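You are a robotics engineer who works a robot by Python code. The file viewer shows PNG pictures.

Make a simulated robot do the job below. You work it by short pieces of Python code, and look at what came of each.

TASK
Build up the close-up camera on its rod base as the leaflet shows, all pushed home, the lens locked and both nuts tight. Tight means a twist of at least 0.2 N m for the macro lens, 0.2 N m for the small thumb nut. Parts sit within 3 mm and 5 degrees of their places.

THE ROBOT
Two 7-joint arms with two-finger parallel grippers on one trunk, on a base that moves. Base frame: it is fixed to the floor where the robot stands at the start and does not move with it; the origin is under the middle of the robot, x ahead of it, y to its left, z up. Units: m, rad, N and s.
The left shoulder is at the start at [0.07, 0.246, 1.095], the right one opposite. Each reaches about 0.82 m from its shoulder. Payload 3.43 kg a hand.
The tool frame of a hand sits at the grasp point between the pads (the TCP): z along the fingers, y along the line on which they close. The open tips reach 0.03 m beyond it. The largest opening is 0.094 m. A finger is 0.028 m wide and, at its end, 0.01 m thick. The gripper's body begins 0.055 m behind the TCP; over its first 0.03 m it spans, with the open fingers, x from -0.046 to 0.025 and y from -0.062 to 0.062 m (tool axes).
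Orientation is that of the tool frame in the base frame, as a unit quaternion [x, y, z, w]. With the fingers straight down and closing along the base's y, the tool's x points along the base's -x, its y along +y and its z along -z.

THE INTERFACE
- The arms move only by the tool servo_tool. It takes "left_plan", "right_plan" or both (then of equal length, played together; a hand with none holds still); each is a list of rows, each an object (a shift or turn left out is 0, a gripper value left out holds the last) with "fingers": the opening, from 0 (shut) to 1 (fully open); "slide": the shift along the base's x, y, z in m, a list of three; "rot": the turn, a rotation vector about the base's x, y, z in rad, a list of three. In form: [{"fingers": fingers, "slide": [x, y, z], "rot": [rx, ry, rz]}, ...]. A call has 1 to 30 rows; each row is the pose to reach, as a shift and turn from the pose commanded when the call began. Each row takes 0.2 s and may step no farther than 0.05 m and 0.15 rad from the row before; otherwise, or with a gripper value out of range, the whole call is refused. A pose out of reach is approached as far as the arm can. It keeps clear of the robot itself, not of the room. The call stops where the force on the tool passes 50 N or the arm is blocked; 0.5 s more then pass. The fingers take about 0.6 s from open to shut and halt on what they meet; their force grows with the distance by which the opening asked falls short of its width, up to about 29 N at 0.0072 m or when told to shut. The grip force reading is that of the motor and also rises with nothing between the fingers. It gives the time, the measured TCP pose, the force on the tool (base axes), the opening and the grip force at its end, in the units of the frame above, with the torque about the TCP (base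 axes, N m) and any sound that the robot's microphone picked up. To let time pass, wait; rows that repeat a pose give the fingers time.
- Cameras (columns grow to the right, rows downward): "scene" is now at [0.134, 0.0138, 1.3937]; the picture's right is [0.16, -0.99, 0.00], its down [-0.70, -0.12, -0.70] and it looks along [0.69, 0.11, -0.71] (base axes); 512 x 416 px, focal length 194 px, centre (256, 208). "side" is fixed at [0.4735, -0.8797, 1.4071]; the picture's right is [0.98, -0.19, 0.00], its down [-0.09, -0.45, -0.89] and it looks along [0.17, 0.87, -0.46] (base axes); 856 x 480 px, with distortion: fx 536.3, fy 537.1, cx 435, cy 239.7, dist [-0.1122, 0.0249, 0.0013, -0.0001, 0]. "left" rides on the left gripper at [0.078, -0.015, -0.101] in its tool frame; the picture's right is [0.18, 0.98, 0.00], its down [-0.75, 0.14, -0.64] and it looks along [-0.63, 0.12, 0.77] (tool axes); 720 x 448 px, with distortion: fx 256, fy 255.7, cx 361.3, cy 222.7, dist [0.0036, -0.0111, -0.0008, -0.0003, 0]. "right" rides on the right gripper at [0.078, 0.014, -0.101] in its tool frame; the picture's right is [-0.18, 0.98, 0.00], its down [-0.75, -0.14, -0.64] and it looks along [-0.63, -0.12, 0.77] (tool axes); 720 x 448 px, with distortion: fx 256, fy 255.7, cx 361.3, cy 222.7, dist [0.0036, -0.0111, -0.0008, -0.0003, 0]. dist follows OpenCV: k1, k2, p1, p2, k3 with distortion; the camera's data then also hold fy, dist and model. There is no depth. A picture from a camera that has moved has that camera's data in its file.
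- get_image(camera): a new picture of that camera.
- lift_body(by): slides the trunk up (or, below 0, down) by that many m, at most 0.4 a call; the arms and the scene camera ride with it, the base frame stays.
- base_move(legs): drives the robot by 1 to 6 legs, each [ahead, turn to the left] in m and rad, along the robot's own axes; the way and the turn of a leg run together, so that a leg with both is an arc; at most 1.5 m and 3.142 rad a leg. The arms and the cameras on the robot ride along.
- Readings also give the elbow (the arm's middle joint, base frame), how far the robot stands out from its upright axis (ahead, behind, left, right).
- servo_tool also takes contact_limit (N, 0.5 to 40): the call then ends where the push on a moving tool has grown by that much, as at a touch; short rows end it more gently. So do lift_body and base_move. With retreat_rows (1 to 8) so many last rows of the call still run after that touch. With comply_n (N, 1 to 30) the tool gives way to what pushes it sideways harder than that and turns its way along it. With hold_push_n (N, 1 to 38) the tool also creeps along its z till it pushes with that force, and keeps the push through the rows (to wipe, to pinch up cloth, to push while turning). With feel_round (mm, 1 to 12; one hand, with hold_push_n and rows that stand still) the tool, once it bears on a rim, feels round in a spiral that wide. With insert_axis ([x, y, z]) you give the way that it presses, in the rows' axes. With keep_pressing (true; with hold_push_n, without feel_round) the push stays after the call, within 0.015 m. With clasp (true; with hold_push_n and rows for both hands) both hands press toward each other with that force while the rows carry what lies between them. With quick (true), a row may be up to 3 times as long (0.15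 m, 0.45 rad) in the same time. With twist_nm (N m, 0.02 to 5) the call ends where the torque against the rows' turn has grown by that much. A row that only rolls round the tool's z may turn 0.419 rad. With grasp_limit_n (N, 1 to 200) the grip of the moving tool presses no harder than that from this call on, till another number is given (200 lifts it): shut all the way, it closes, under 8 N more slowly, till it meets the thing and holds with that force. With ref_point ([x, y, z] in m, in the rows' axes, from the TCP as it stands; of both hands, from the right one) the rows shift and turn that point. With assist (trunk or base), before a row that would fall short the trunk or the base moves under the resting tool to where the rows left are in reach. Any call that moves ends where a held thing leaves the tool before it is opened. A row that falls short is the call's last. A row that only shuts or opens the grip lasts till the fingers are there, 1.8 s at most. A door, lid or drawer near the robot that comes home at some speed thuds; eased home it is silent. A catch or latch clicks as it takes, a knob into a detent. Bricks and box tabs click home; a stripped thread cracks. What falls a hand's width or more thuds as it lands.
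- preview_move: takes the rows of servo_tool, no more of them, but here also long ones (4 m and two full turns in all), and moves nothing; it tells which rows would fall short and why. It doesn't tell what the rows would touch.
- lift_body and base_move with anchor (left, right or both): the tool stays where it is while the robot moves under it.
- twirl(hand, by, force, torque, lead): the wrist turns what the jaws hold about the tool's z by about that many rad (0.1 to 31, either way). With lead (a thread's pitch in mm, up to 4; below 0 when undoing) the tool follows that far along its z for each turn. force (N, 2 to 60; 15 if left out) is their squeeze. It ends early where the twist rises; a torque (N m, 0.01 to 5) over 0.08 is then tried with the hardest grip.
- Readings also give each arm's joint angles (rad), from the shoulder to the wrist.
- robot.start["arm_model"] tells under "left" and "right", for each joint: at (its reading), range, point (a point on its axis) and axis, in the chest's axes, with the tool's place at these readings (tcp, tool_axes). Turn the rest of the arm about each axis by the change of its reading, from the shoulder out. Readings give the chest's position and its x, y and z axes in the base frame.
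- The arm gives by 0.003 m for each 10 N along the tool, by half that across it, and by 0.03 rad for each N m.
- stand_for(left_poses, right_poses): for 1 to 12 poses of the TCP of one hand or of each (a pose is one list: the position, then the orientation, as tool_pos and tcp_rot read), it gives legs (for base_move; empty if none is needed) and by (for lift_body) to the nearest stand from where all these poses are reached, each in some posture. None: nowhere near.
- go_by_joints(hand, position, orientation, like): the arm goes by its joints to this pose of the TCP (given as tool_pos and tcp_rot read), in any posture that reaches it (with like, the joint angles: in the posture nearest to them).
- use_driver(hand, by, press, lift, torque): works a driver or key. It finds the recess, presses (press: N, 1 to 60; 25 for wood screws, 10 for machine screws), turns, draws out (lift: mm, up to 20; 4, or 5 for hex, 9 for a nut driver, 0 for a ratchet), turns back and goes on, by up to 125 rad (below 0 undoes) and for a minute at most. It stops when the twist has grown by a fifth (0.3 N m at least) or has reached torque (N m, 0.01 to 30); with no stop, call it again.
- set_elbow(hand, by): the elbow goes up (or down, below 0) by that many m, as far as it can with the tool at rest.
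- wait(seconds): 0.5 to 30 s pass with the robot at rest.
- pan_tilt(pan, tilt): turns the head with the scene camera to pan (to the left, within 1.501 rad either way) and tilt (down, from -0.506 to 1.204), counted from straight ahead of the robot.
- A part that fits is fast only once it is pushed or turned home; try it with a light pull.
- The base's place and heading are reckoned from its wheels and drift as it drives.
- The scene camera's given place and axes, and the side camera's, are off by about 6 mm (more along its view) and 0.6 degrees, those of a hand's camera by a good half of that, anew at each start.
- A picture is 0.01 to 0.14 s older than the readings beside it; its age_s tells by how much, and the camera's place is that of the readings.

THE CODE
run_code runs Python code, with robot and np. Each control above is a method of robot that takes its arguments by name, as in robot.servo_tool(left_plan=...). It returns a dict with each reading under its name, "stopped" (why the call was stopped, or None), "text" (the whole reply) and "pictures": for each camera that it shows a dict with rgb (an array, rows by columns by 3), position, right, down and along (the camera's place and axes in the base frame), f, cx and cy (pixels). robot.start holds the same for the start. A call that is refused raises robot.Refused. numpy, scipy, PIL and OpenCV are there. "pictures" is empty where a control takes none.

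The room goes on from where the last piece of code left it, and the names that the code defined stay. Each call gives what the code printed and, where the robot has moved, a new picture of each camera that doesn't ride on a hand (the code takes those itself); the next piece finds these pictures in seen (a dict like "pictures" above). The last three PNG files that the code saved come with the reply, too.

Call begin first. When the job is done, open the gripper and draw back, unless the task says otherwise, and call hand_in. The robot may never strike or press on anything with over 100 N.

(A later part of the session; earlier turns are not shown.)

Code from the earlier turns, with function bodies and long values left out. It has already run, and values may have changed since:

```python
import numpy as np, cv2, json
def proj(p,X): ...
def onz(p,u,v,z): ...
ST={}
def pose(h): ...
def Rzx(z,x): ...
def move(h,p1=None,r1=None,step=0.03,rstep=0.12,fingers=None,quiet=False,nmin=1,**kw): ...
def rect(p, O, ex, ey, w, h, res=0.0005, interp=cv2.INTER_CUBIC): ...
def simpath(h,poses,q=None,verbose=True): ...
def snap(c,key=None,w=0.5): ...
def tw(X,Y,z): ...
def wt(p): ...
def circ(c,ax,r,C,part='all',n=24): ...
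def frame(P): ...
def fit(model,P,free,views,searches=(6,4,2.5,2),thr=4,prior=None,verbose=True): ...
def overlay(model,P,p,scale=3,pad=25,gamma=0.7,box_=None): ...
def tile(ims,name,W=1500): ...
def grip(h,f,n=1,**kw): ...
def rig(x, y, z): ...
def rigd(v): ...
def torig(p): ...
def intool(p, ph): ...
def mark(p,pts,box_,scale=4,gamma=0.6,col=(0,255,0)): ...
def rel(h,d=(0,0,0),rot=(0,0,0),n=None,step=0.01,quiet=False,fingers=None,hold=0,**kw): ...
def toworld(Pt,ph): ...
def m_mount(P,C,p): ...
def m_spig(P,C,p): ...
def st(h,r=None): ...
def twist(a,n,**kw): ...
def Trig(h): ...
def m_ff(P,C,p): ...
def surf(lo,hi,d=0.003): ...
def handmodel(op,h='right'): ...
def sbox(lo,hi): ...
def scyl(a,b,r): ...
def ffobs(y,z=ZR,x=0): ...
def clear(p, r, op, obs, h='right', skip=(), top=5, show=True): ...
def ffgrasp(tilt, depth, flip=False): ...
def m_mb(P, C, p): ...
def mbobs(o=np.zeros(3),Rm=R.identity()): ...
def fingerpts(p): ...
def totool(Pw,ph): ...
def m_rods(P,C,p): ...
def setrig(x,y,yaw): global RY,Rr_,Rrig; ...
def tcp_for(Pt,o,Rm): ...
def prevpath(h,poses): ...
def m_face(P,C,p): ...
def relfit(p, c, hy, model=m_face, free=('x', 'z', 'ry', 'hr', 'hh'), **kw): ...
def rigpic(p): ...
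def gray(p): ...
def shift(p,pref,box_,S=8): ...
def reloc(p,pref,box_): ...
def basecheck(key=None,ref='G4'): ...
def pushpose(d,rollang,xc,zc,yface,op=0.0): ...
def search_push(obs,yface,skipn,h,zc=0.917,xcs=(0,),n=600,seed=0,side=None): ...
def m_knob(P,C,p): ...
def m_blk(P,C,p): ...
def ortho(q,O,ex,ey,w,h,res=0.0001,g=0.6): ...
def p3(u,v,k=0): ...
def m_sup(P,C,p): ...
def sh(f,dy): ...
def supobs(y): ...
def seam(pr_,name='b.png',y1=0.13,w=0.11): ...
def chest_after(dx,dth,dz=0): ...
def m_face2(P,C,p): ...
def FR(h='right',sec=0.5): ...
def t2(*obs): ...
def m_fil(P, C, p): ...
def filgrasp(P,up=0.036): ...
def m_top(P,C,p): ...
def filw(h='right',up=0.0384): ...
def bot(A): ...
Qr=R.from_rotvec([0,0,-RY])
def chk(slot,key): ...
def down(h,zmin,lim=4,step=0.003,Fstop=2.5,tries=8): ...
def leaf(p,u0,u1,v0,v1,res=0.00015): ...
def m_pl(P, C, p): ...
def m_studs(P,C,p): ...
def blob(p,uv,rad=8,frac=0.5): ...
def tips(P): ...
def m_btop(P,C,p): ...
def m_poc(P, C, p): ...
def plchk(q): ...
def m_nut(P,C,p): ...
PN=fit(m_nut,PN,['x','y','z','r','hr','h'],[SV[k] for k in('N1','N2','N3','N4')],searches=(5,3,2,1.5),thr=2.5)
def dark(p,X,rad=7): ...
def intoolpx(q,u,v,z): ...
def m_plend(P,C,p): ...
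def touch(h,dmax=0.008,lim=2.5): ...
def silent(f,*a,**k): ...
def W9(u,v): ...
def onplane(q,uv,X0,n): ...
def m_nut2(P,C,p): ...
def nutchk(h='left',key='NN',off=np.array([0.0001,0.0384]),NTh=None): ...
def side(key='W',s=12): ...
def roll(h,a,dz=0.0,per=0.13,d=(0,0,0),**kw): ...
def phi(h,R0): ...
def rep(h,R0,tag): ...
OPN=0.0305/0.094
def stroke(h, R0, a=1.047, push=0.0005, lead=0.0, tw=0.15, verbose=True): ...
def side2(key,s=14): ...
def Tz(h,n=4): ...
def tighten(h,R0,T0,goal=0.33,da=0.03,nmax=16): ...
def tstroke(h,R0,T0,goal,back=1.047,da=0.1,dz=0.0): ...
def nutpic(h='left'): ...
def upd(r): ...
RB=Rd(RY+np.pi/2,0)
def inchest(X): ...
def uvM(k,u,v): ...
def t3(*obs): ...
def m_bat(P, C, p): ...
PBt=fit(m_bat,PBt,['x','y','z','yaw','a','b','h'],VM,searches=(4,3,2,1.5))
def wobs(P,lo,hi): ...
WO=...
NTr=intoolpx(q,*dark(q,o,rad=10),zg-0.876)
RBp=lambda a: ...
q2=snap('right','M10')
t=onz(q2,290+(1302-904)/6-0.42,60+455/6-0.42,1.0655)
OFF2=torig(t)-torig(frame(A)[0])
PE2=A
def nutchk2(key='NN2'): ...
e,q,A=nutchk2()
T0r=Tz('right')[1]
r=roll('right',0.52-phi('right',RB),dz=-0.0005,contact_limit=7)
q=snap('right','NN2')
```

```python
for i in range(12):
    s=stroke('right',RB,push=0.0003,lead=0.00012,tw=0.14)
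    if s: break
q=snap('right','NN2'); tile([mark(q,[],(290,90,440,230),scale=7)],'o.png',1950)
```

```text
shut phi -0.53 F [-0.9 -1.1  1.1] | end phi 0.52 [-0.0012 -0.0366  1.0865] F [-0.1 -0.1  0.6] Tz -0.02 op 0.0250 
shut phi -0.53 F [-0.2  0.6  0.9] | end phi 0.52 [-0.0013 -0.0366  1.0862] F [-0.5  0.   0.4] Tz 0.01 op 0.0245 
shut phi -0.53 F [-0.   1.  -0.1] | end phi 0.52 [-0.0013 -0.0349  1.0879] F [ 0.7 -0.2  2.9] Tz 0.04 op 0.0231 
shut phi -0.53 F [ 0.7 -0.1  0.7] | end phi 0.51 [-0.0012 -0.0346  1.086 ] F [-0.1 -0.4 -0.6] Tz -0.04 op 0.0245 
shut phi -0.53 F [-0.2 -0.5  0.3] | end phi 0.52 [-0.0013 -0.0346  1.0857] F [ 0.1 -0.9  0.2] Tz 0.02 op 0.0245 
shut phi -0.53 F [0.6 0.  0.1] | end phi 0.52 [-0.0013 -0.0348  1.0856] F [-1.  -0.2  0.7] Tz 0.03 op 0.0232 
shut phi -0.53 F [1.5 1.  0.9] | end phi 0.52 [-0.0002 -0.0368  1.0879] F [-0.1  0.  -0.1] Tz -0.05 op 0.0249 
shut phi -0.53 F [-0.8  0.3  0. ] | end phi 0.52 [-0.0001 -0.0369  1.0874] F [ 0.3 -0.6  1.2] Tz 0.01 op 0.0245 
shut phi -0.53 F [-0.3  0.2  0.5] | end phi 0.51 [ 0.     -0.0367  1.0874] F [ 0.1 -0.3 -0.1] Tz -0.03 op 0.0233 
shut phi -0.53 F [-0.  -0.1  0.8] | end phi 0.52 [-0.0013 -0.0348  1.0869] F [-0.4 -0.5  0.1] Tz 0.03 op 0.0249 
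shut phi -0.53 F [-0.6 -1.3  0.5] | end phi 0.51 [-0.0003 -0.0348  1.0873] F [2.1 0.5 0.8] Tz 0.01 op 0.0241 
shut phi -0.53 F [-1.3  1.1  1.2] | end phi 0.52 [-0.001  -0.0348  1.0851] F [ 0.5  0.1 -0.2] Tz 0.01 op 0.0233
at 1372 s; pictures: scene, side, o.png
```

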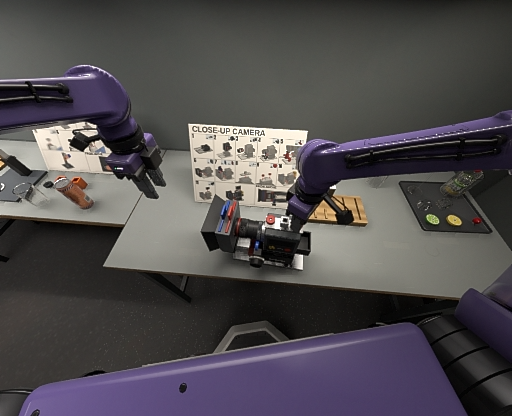

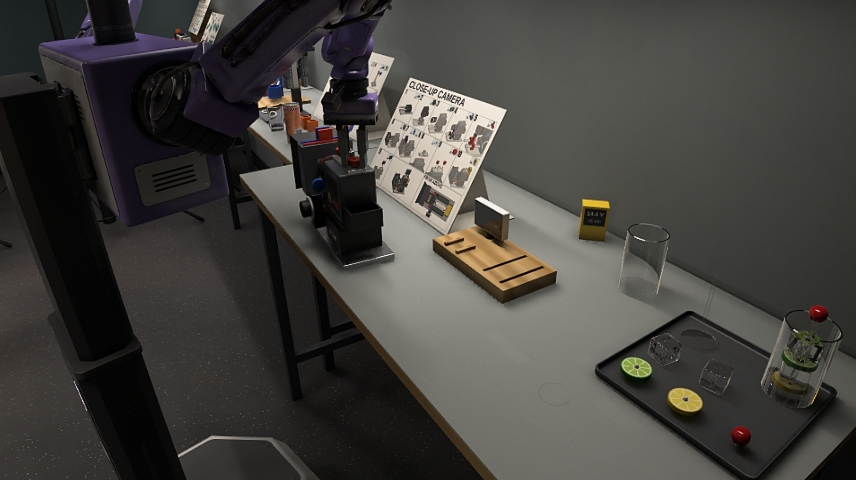

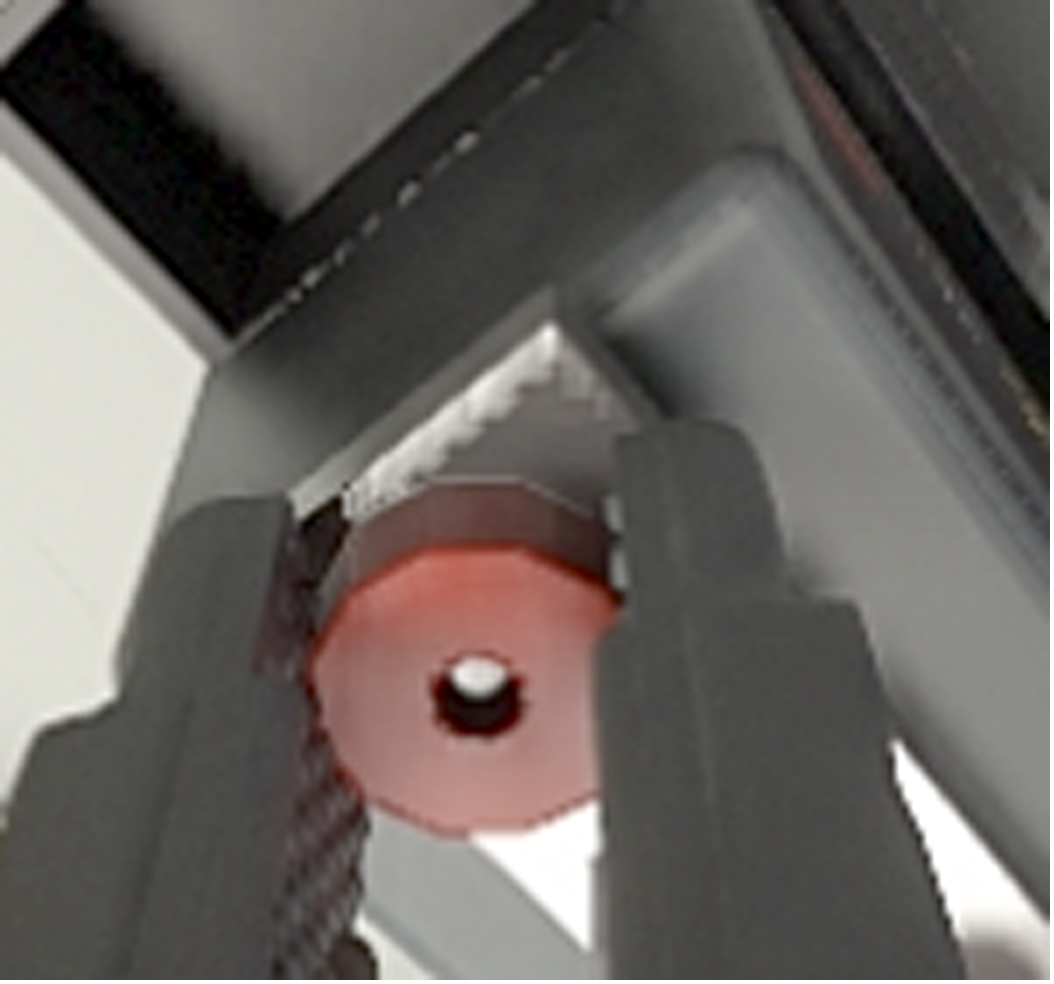

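```python
for i in range(8):
    s=stroke('right',RB,push=0.0003,lead=0.0,tw=0.13)
    if s: break
q=snap('right','NN2'); tile([mark(q,[],(290,90,440,230),scale=7)],'o.png',1950)
```

```text
shut phi -0.53 F [-0.2 -0.   1. ] | end phi 0.52 [-0.0012 -0.0354  1.0851] F [-1.2  0.3  0.1] Tz 0.02 op 0.0248 
shut phi -0.53 F [ 1.   1.4 -0.1] | end phi 0.52 [-0.0013 -0.0353  1.0849] F [-0.3  0.6  0.3] Tz 0.05 op 0.0244 
shut phi -0.53 F [-0.8 -0.6 -0.1] | end phi 0.52 [-0.0009 -0.0354  1.0854] F [-0.2 -0.   1.1] Tz 0.00 op 0.0234 
shut phi -0.53 F [-1.1 -0.2  0.4] | end phi 0.26 [-0.0008 -0.0349  1.0853] F [ 0.1 -1.   0.6] Tz -0.04 op 0.0230 stopped in row 9 (right hand): the torque grew by the amount asked; the commanded pose is now the measured one
at 1403 s; pictures: scene, side, o.png
```

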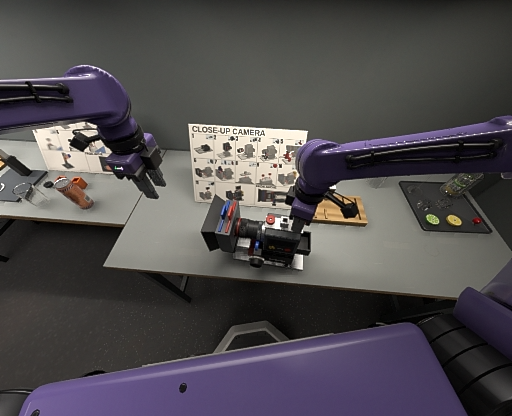

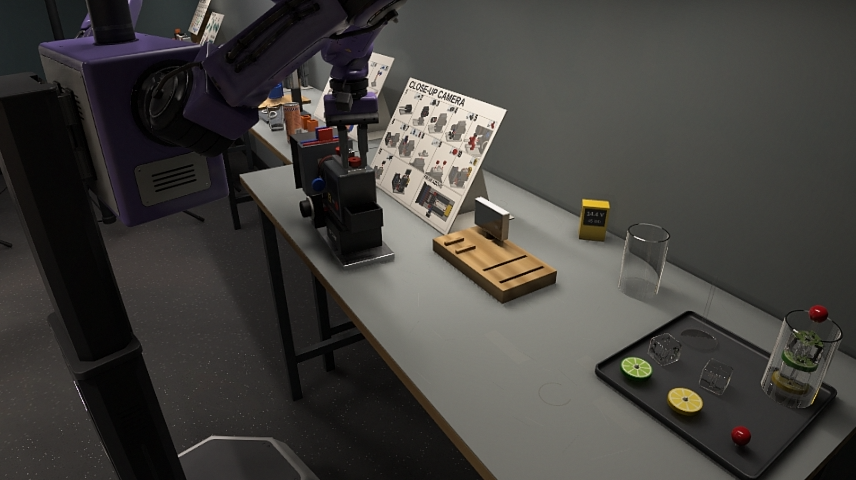

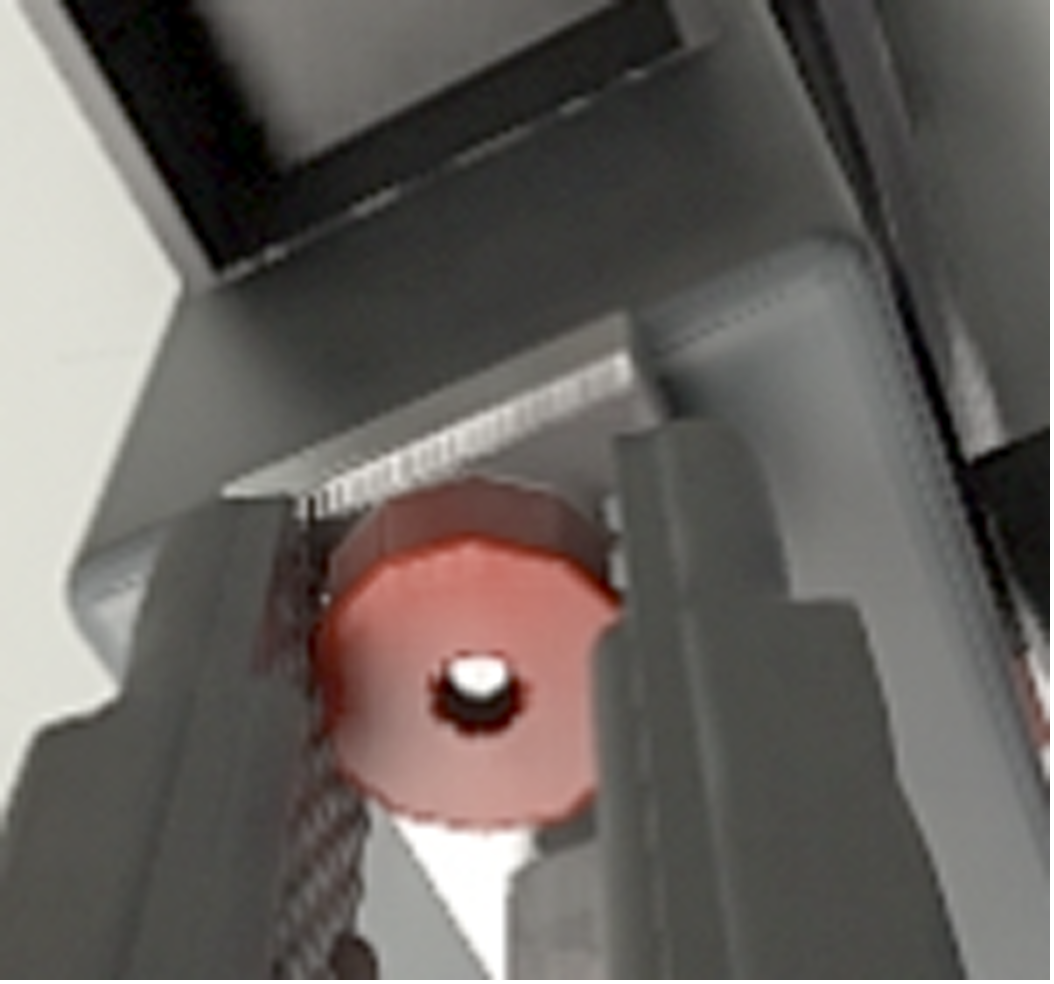

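```python
def nutpic(h='right'):
    q=snap(h,w=0); c=q['tp']+q['tq'].apply([0.0,0.0,0.017]); im=rect(q,c+q['tq'].apply([0.017,-0.017,0]),q['tq'].apply([0,1,0]),q['tq'].apply([-1,0,0]),0.034,0.034,0.0001); return (255*(im/255.)**0.7).astype(np.uint8)
def slowstroke(h,R0,T0,goal,ims,dz=0.0,seg_=0.21):
    grip(h,OPN); r=roll(h,-phi(h,R0)-0.52,dz=dz,contact_limit=5)
    if r['stopped']: print(r['stopped']); return None
    grip(h,0.0); rep(h,R0,'shut'); ims.append(nutpic(h)); hi=0
    for k in range(5):
        r=roll(h,seg_,per=0.03,twist_nm=0.45); ti=r[h+'_ft_torque'][2]-T0[2]
        ims.append(nutpic(h))
        F,T=Tz(h,1); print('phi %.3f'%phi(h,R0),'Tz end %.2f rest %.3f'%(ti,T[2]-T0[2]),'F',F.round(1),'op %.4f'%ST[h+'_opening'],r['stopped'] or '')
        if r['stopped'] or ti>goal: break
    return ti
ims=[]
t=slowstroke('right',RB,T0r,0.37,ims,dz=0.0008)
if t is not None and t<0.37: t=slowstroke('right',RB,T0r,0.37,ims)
tile(ims,'o.png',2070 if False else 1750)
```

```text
shut   phi -0.52 [ 0.0001 -0.0349  1.0856] F [-0.7 -1.   0.7] Tz 0.03 op 0.0231 
phi -0.312 Tz end 0.16 rest 0.068 F [ 0.6 -0.4 -0.1] op 0.0231 
phi -0.102 Tz end 0.16 rest 0.038 F [-0.2  0.3 -0.6] op 0.0231 
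phi 0.109 Tz end 0.07 rest 0.058 F [-2.   0.2 -2.7] op 0.0231 
phi 0.312 Tz end 0.22 rest 0.088 F [-1.4  0.5 -1.6] op 0.0231 
phi 0.529 Tz end 0.25 rest 0.177 F [-3.7 -0.4 -0.2] op 0.0231 
shut   phi -0.52 [-0.0005 -0.0351  1.0878] F [ 0.1 -1.   0.1] Tz -0.02 op 0.0244 
phi -0.310 Tz end 0.07 rest 0.048 F [-0.8 -0.7 -0.5] op 0.0235 
phi -0.103 Tz end 0.23 rest 0.088 F [-2.6 -1.2  0.4] op 0.0230 
phi 0.107 Tz end 0.23 rest 0.118 F [-3.  -0.3  0.1] op 0.0230 
phi 0.318 Tz end 0.28 rest 0.118 F [-3.8 -0.9  0.5] op 0.0230 
phi 0.522 Tz end 0.33 rest 0.147 F [-2.7 -1.1  0.6] op 0.0233
at 1435 s; pictures: scene, side, o.png
```

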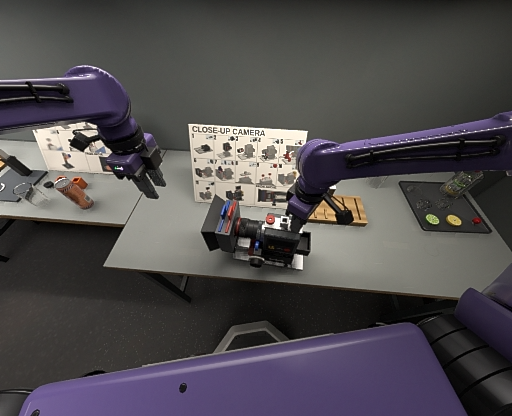

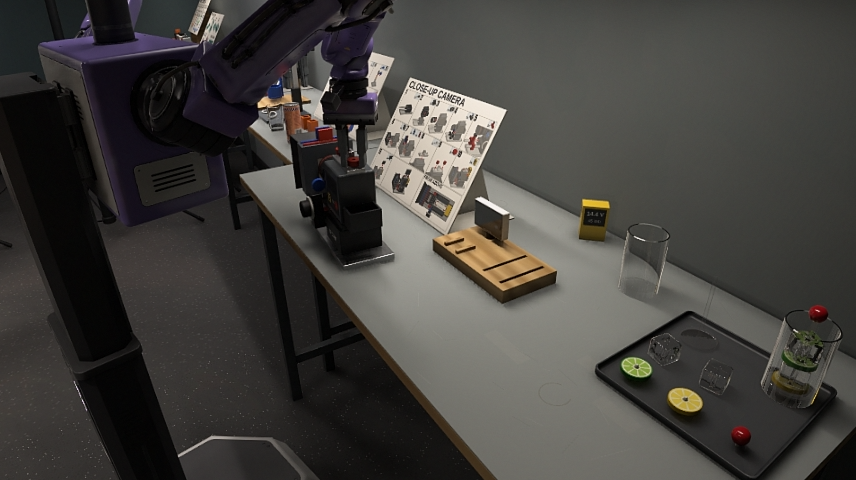

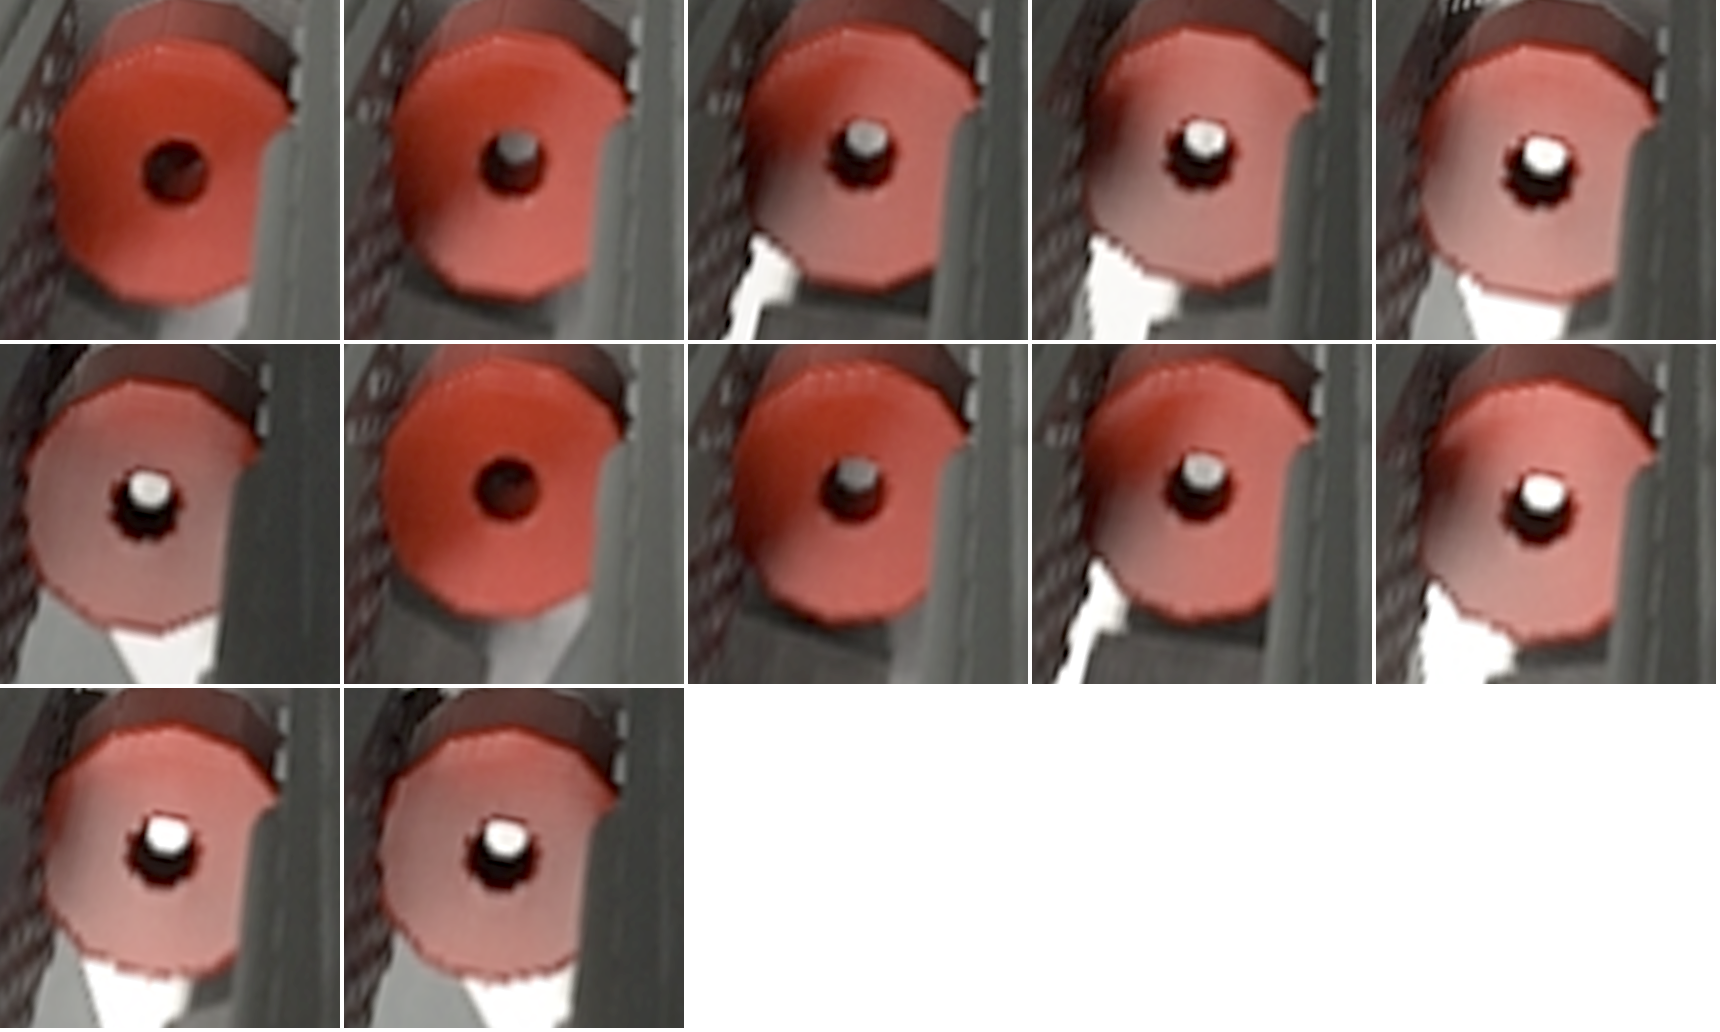

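```python
for k in range(4): print('rest',(Tz('right',2)[1]-T0r)[2].round(3))
grip('right',OPN); r=roll('right',-1.047,dz=0.0,d=rigd([-0.0003,0,0]),contact_limit=5); grip('right',0.0); rep('right',RB,'shut')
r=roll('right',0.21,per=0.03); print('warm-up',phi('right',RB),r['right_ft_torque'][2]-T0r[2],ST['right_opening'])
for k in range(3):
    for j in range(3): F,T=Tz('right',2)
    a0=phi('right',RB); t0=ST['time_s']
    r=roll('right',0.15,per=0.005,twist_nm=0.25); print('start Tz %.3f'%(T[2]-T0r[2]),'turned %.3f in %.1f s'%(phi('right',RB)-a0,ST['time_s']-t0),'Tz end %.2f'%(r['right_ft_torque'][2]-T0r[2]),r['stopped'],ST['right_opening'])
```

```text
rest 0.092
rest 0.082
rest 0.108
rest 0.088
shut   phi -0.52 [-0.0002 -0.0353  1.0867] F [1.  0.2 0.4] Tz -0.01 op 0.0244 
warm-up -0.3118193102889899 0.13749999999999998 0.0234
start Tz 0.048 turned 0.149 in 10.6 s Tz end 0.20 None 0.0232
start Tz 0.093 turned 0.141 in 9.0 s Tz end 0.28 None 0.0232
start Tz 0.083 turned 0.138 in 9.3 s Tz end 0.27 None 0.0232
at 1484 s; pictures: scene, side
```

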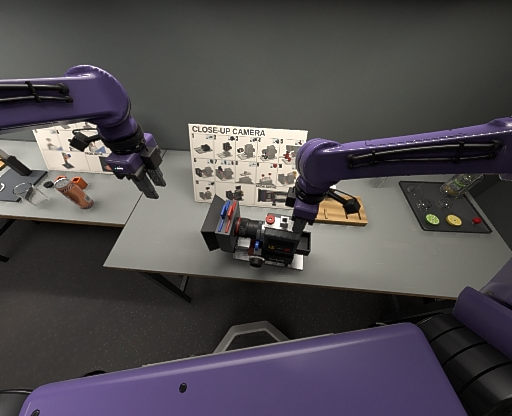

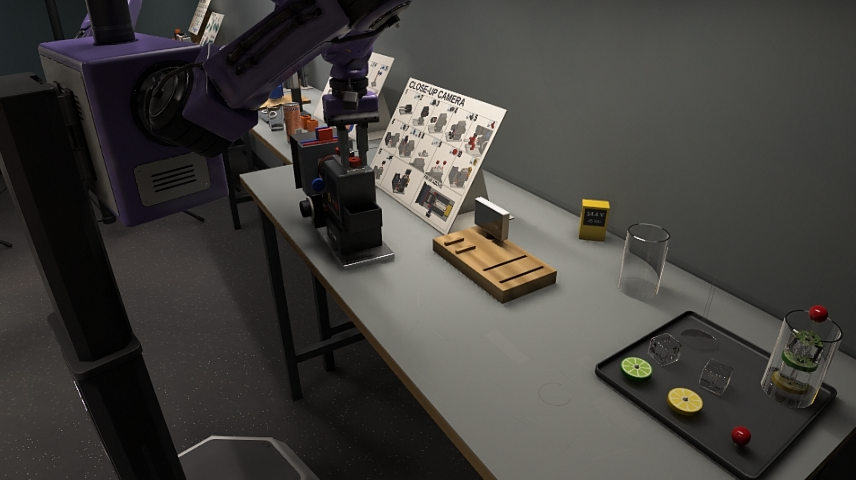

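```python
ims=[nutpic()]
for k in range(2):
    r=roll('right',0.2,per=0.03,twist_nm=0.42); ti=r['right_ft_torque'][2]-T0r[2]; ims.append(nutpic())
    F,T=Tz('right',1); print('phi %.3f'%phi('right',RB),'Tz end %.2f rest %.3f'%(ti,T[2]-T0r[2]),'F',F.round(1),'op %.4f'%ST['right_opening'],r['stopped'] or '')
    if r['stopped'] or ti>0.4: break
grip('right',OPN); r=roll('right',-phi('right',RB),contact_limit=5); print(r['stopped'])
rel('right',[0,0,0.05],step=0.005,quiet=True,contact_limit=5); st('right')
q=snap('right','Q1'); tile(ims+[mark(q,[],(270,0,460,230),scale=4)],'o.png',1900)
```

```text
phi 0.333 Tz end 0.47 rest 0.227 F [-3.  -1.5 -0.4] op 0.0235 
None
 right rig [-0.0007 -0.0356  1.1368] z [-0.003  0.    -1.   ] x [ 0. -1. -0.] F [0.1 0.7 0.7] T [-0.01 -0.04  0.  ] op 0.0307
at 1491 s; pictures: scene, side, o.png
```

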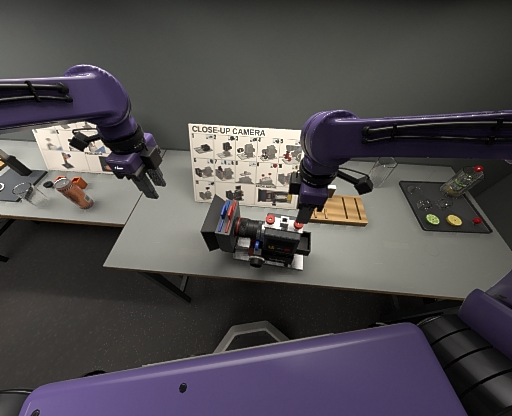

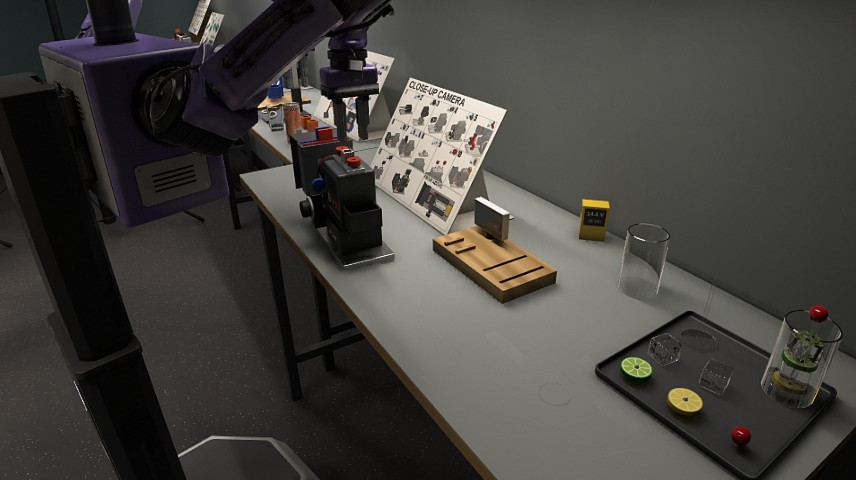

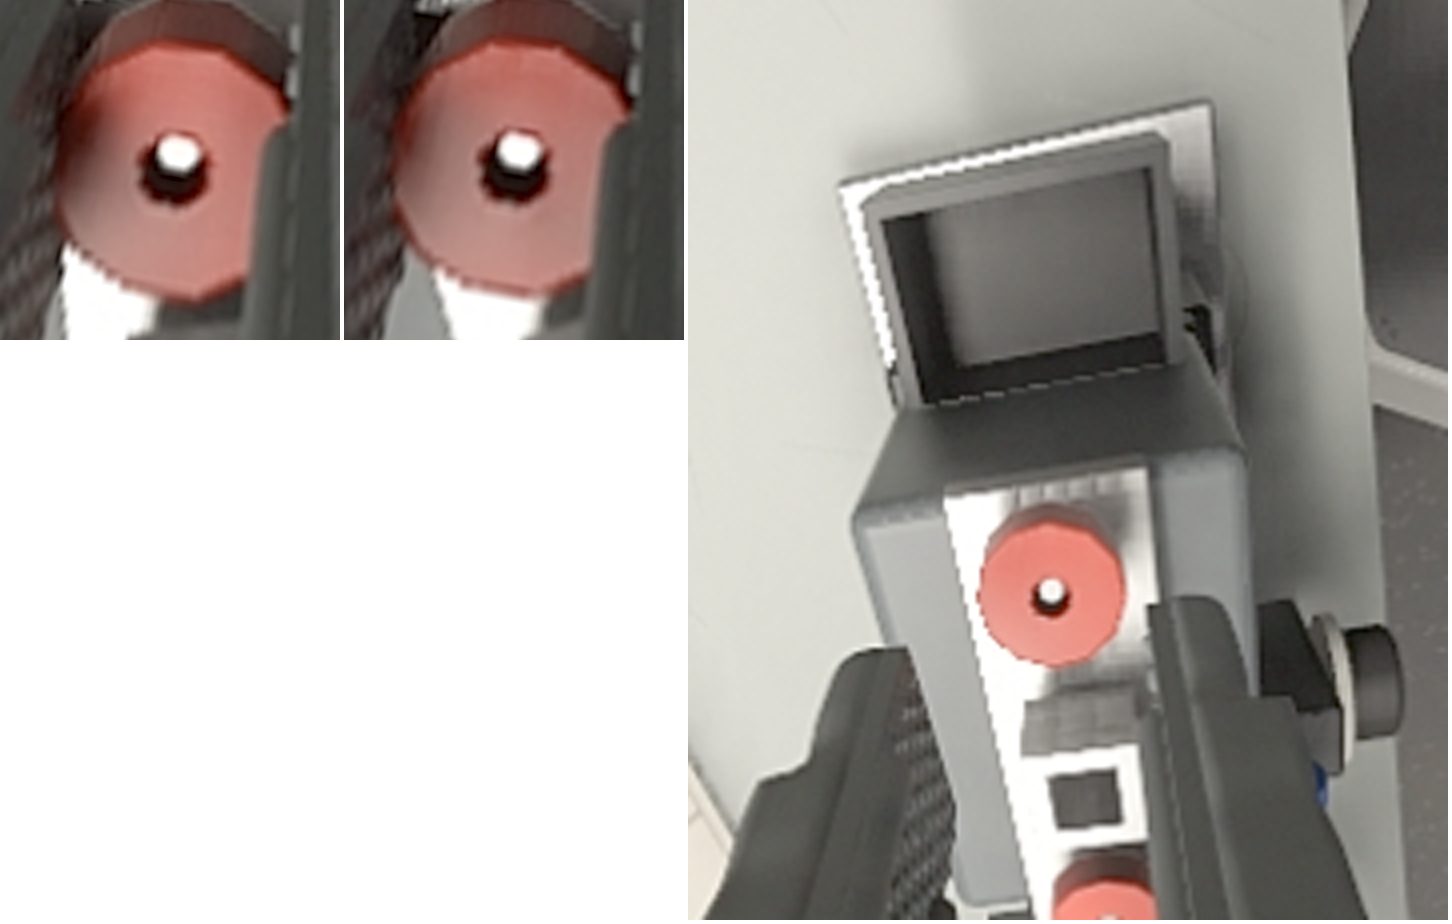

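```python
move('right',rig(-0.001,0.041,1.137),RB,quiet=True,step=0.015,fingers=0.36)
move('right',rig(-0.001,0.041,1.113),RB,quiet=True,step=0.006,contact_limit=4)
q=snap('right','Q2')
o=rig(-0.001,0.041,1.069); P0=dict(PN); P0.update(x=o[0],y=o[1],z=o[2],r=0.0128,h=0.010,hr=0.0034)
def m_nuttop(P,C,p): return circ([0,0,0],[0,0,1],P['r'],C,n=36)
P1=fit(m_nuttop,P0,['x','y'],[q],searches=(4,3,2)); dt=q['tq'].inv().apply(frame(P1)[0]-q['tp']); print(torig(frame(P1)[0]),dt)
tile([overlay(m_nuttop,P1,q,scale=7,box_=(290,90,440,230))],'o.png',1950)
```

```text
n [36] mad 0.45 x=0.4872(0.2) y=0.1823(0.2)
[0.0006 0.0409 1.069 ] [ 0.0005 -0.003   0.0435]
at 1495 s; pictures: scene, side, o.png
```

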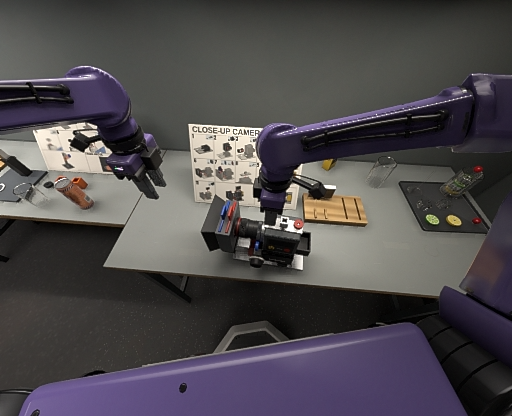

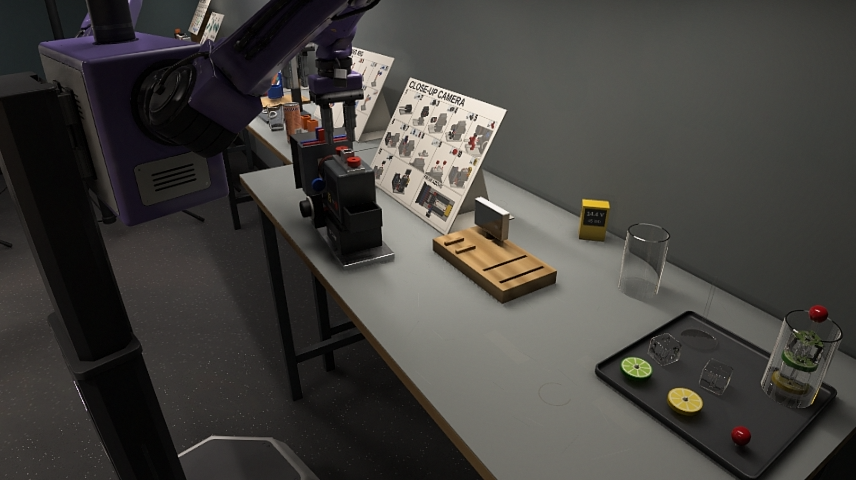

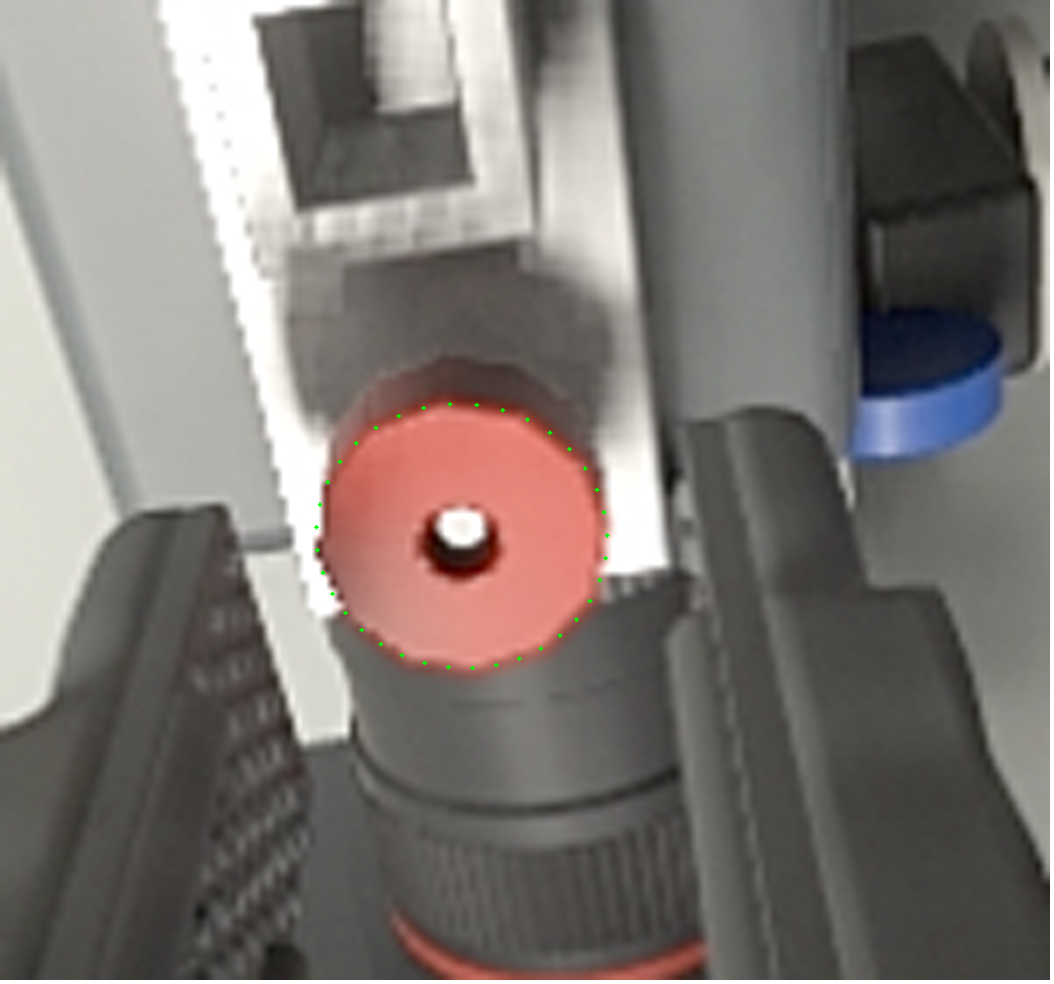

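```python
rel('right',RB.apply([dt[0],dt[1]*0.85,0]),n=2,quiet=True)
rel('right',[0,0,1.0868-pose('right')[0][2]],step=0.002,contact_limit=3,quiet=True); st('right')
q=snap('right','Q3'); P1=fit(m_nuttop,P1,['x','y'],[q],searches=(4,3,2)); dt=q['tq'].inv().apply(frame(P1)[0]-q['tp']); print(dt)
if np.linalg.norm(dt[:2])>0.0006: rel('right',RB.apply([dt[0],dt[1],0])*0.8,n=2,quiet=True)
grip('right',OPN); r=roll('right',-0.45,contact_limit=5); print(r['stopped'])
T0r=Tz('right')[1]
grip('right',0.0); F,T=rep('right',RB,'shut')
if np.linalg.norm(F[:2])>2: rel('right',rigd([F[0]*0.00012,F[1]*0.00012,0]),n=1,quiet=True)
ims=[nutpic()]
for k in range(4):
    r=roll('right',0.2,per=0.03,twist_nm=0.42); ti=r['right_ft_torque'][2]-T0r[2]; ims.append(nutpic())
    F,T=Tz('right',1); print('phi %.3f'%phi('right',RB),'Tz end %.2f rest %.3f'%(ti,T[2]-T0r[2]),'F',F.round(1),'op %.4f'%ST['right_opening'],r['stopped'] or '')
    if r['stopped'] or ti>0.39: break
tile(ims,'o.png',1900)
```

```text
right rig [-0.0003  0.04    1.0868] z [ 0.003  0.002 -1.   ] x [-0.001 -1.    -0.002] F [ 0.2 -0.5  1.1] T [ 0.01 -0.02 -0.01] op 0.0335
n [30] mad 0.43 x=0.4873(0.2) y=0.1820(0.1)
[-0.0006 -0.001   0.0178]
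None
shut   phi -0.45 [-0.0004  0.04    1.087 ] F [-1.6 -0.3  0.4] Tz -0.04 op 0.0238 
phi -0.253 Tz end 0.33 rest 0.143 F [-3.3 -2.9 -0.3] op 0.0231 
phi -0.056 Tz end 0.36 rest 0.182 F [-1.3 -2.2  0.6] op 0.0232 
phi 0.141 Tz end 0.35 rest 0.153 F [-2.7 -1.4  0.4] op 0.0242 
phi 0.349 Tz end 0.20 rest 0.143 F [-3.1 -0.8 -0.3] op 0.0253
at 1516 s; pictures: scene, side, o.png
```

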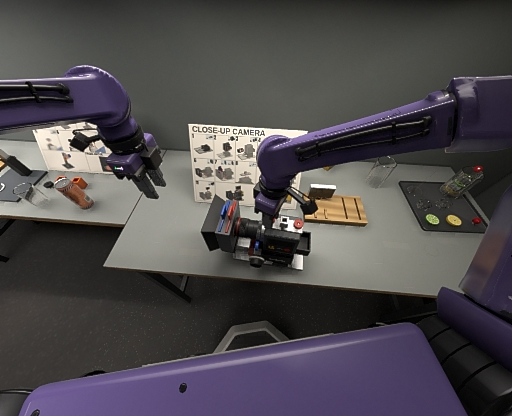

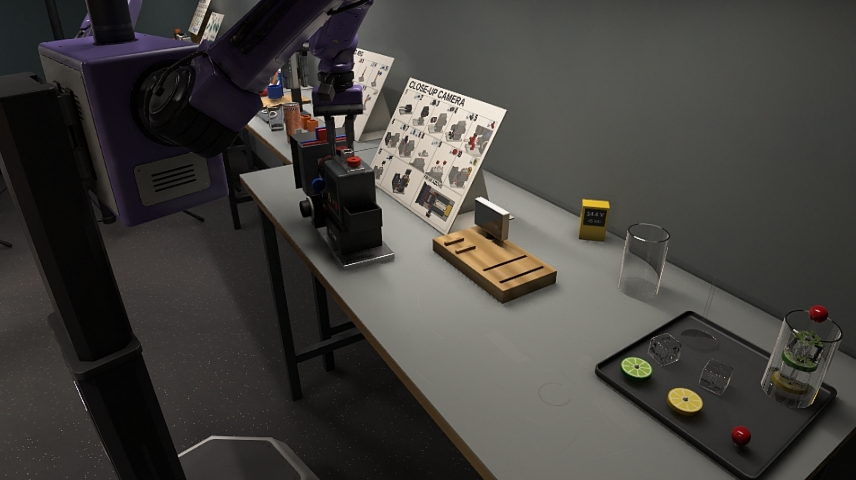

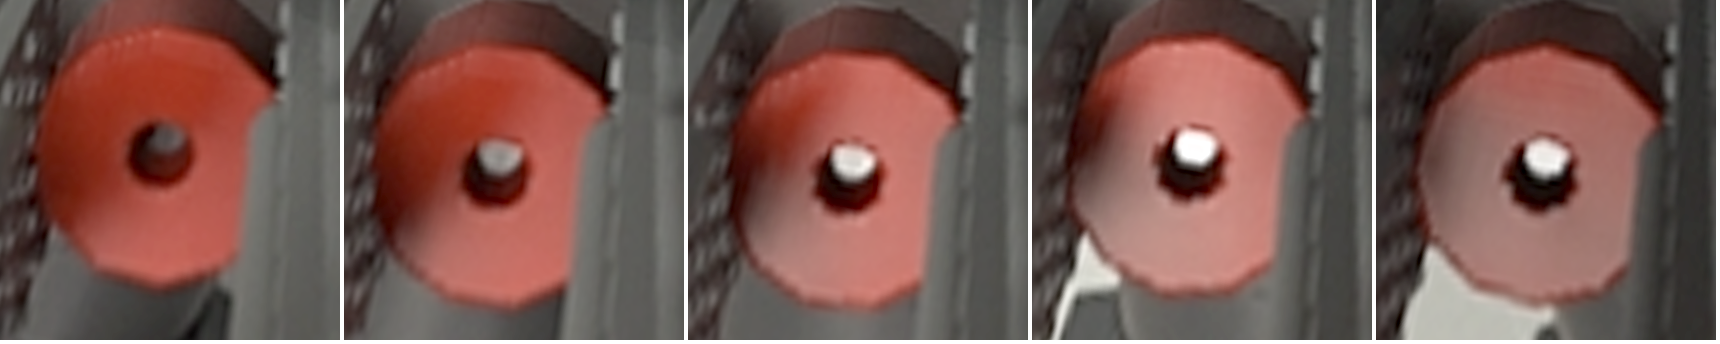

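```python
grip('right',OPN); r=roll('right',-phi('right',RB),contact_limit=5); print(r['stopped'])
rel('right',[0,0,0.06],step=0.005,quiet=True,contact_limit=5); st('right')
move('right',rig(0,-0.06,1.15),RB,quiet=True,fingers=0.8); snap('right','Q4')
move('right',rig(0.03,-0.12,1.15),RB,quiet=True)
move('right',tw(0.68,-0.28,1.14),RB,quiet=True)
ob,Rb=frame(PBt); nl=Rb.apply([0,1,0]); ax=Rb.apply([1,0,0]); up=np.array([0,0,1.])
def batgrasp(th,camtop,zc=-0.016,off=0.0):
    z=-np.cos(th)*up-np.sin(th)*nl; x=(-np.cos(th)*nl+np.sin(th)*up)*(1 if camtop else -1)
    c=ob+up*zc+nl*off            # pad centre
    return c-z*0.019,Rzx(z,x)
for th in(0,0.4,0.55,0.7,0.85):
    for ct in(1,0):
        p_,r_=batgrasp(th,ct); print(th,'camtop' if ct else 'camlow',wt(p_).round(3),end=''); clear(p_,r_,0.070,WO,top=4)
```

```text
None
 right rig [0.0013 0.0409 1.1479] z [ 0.005  0.004 -1.   ] x [-0.001 -1.    -0.004] F [ 0.7 -0.1 -0.1] T [ 0.02 -0.04 -0.02] op 0.031
0 camtop [ 0.984 -0.258  0.946]   cam/wall -40.3, body/wall -8.0, wrist/wall -7.8, fingerP/bat 7.0
0 camlow [ 0.984 -0.258  0.946]   body/wall -20.9, wrist/wall -7.8, fingerM/bat 7.0, fingerP/bat 7.0
0.4 camtop [ 0.979 -0.264  0.944]   cam/wall -7.6, fingerP/bat 7.0, fingerM/bat 7.0, fingerP/wall 11.2
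0.4 camlow [ 0.979 -0.264  0.944]   body/wall 1.3, fingerM/bat 7.0, fingerP/bat 7.0, fingerM/wall 11.2
0.55 camtop [ 0.977 -0.265  0.943]   cam/wall 6.5, fingerP/bat 7.0, fingerM/bat 7.0, fingerP/wall 10.9
0.55 camlow [ 0.977 -0.265  0.943]   fingerM/bat 7.0, fingerP/bat 7.0, body/wall 10.2, fingerM/wall 10.9
0.7 camtop [ 0.976 -0.267  0.941]   fingerM/bat 7.0, fingerP/bat 7.0, fingerP/wall 10.8, cam/wall 21.1
0.7 camlow [ 0.976 -0.267  0.941]   fingerP/bat 7.0, fingerM/bat 7.0, fingerM/wall 10.8, body/wall 19.1
0.85 camtop [ 0.974 -0.269  0.939]   fingerP/bat 7.0, fingerM/bat 7.0, fingerP/wall 11.0, wrist/glass 20.7
0.85 camlow [ 0.974 -0.269  0.939]   fingerM/bat 7.0, fingerP/bat 7.0, fingerM/wall 11.0, wrist/glass 20.7
at 1526 s; pictures: scene, side
```

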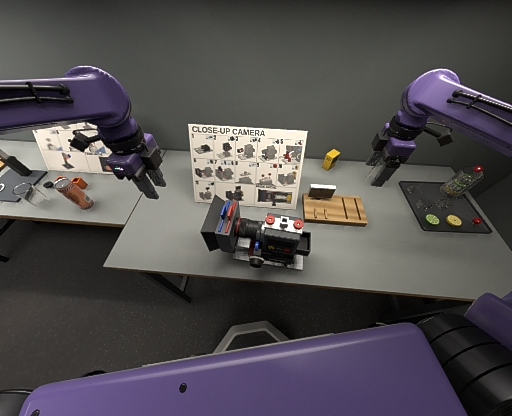

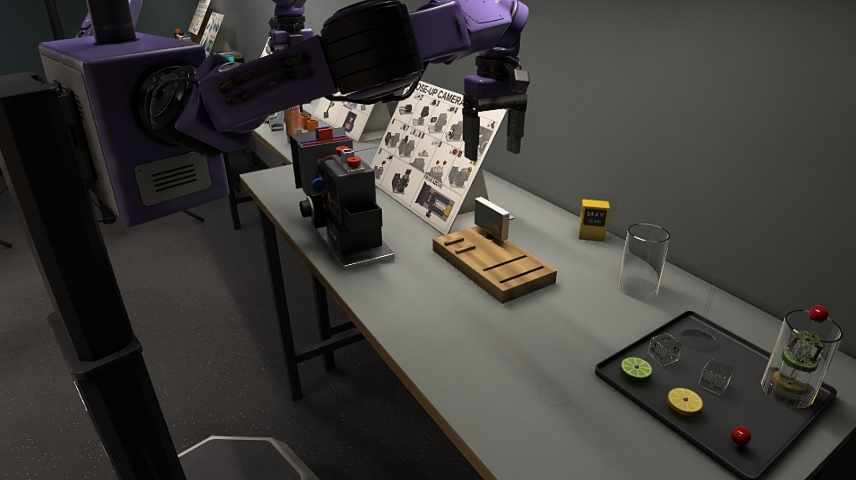

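```python
r=upd(robot.base_move(legs=[[0.10,0.0]])); print(r['stopped'],ST['robot x, y, heading']); st('right'); st('left')
for ct in(0,1):
    p_,r_=batgrasp(0.7,ct); print('camtop',ct); clear(p_,r_,0.070,WO,top=9)
    z=r_.apply([0,0,1]); P_=[(p_-z*0.05+[0,0,0.11],r_),(p_-z*0.05+[0,0,0.02],r_),(p_,r_),(p_+[0,0,0.10],r_)]
    prevpath('right',P_); simpath('right',P_)
```

```text
None [0.184, 0.0906, 0.58]
 right rig [ 0.2751 -0.2059  1.1395] z [-0.002 -0.001 -1.   ] x [ 0.003 -1.     0.001] F [ 0.1  0.1 -0.1] T [0.   0.   0.01] op 0.0753
 left rig [0.0828 0.3616 1.172 ] z [-0.003  0.    -1.   ] x [0.001 1.    0.   ] F [0.1 0.1 0.7] T [0.02 0.   0.04] op 0.0305
camtop 0
   fingerP/bat 7.0, fingerM/bat 7.0, fingerM/wall 10.8, body/wall 19.1, cam/glass 33.3, wrist/glass 35.1, body/glass 42.1, body/bat 49.9, wrist/wall 67.3
every row is in reach
[0.996 0.044 1.09 ] q [ 1.91  1.09  1.02  1.04 -0.48 -1.09 -0.6 ] m 0.60 e 0.000 leaf -0.164 zmin 1.058 elb [ 0.64 -0.19  1.27]
[0.996 0.044 1.   ] q [ 1.7   1.06  1.04  0.99 -0.4  -0.92 -0.8 ] m 0.95 e 0.000 leaf -0.208 zmin 0.968 elb [ 0.65 -0.18  1.24]
[1.009 0.074 0.941] q [ 1.5   0.87  1.08  0.74 -0.25 -0.89 -0.95] m 0.71 e 0.000 leaf -0.256 zmin 0.909 elb [ 0.66 -0.13  1.2 ]
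[1.009 0.074 1.041] q [ 1.79  0.96  0.97  0.91 -0.35 -0.99 -0.73] m 0.76 e 0.000 leaf -0.207 zmin 1.009 elb [ 0.65 -0.16  1.26]
camtop 1
   fingerM/bat 7.0, fingerP/bat 7.0, fingerP/wall 10.8, cam/wall 21.1, body/wall 30.1, wrist/glass 35.1, body/glass 37.7, body/bat 49.9, wrist/wall 67.3
right hand would fall short: row 1, 2, 3, 4 (row 1: joint 3, 7 at its end (1 is at the shoulder); short by 0.021 m and 0.279 rad; another posture of the arm reaches the last pose; with assist the robot looks for a place from which the rows are in reach)
[0.996 0.044 1.09 ] q [ 0.98  0.97  2.57  1.06 -1.22 -1.57 -3.  ] m 0.00 e 0.120 leaf -0.164 zmin 1.058 elb [ 0.64 -0.18  1.16]
[0.996 0.044 1.   ] q [ 0.82  0.93  2.57  1.02 -1.28 -1.37 -3.  ] m 0.00 e 0.169 leaf -0.208 zmin 0.968 elb [ 0.63 -0.18  1.12]
[1.009 0.074 0.941] q [ 0.88  0.76  2.57  0.77 -1.37 -1.28 -3.  ] m 0.00 e 0.216 leaf -0.256 zmin 0.909 elb [ 0.63 -0.13  1.11]
[1.009 0.074 1.041] q [ 0.98  0.85  2.57  0.93 -1.33 -1.47 -3.  ] m 0.00 e 0.200 leaf -0.207 zmin 1.009 elb [ 0.64 -0.14  1.14]
at 1528 s; pictures: scene, side
```

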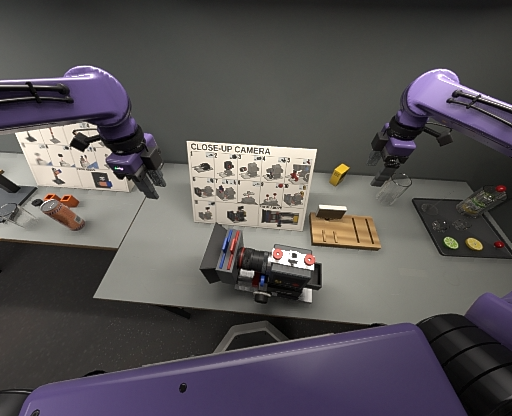

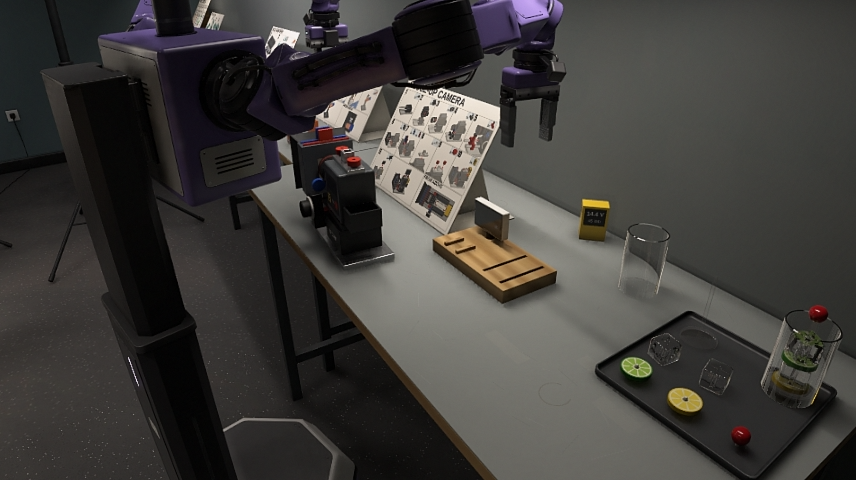

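```python
s=seen['side']; sc=seen['scene']
tile([mark(s,[ob,ob+[0,0,-0.08],tw(0.897,-0.237,0.87)],(540,180,700,310),scale=7),mark(sc,[ob,ob+[0,0,-0.08]],(310,150,430,220),scale=7)],'o.png',2000)
print(proj(s,np.array([ob])),proj(sc,np.array([ob])))
```

```text
[[595.4142 205.2002]] [[341.2308 167.7301]]
at 1528 s; pictures: o.png
```

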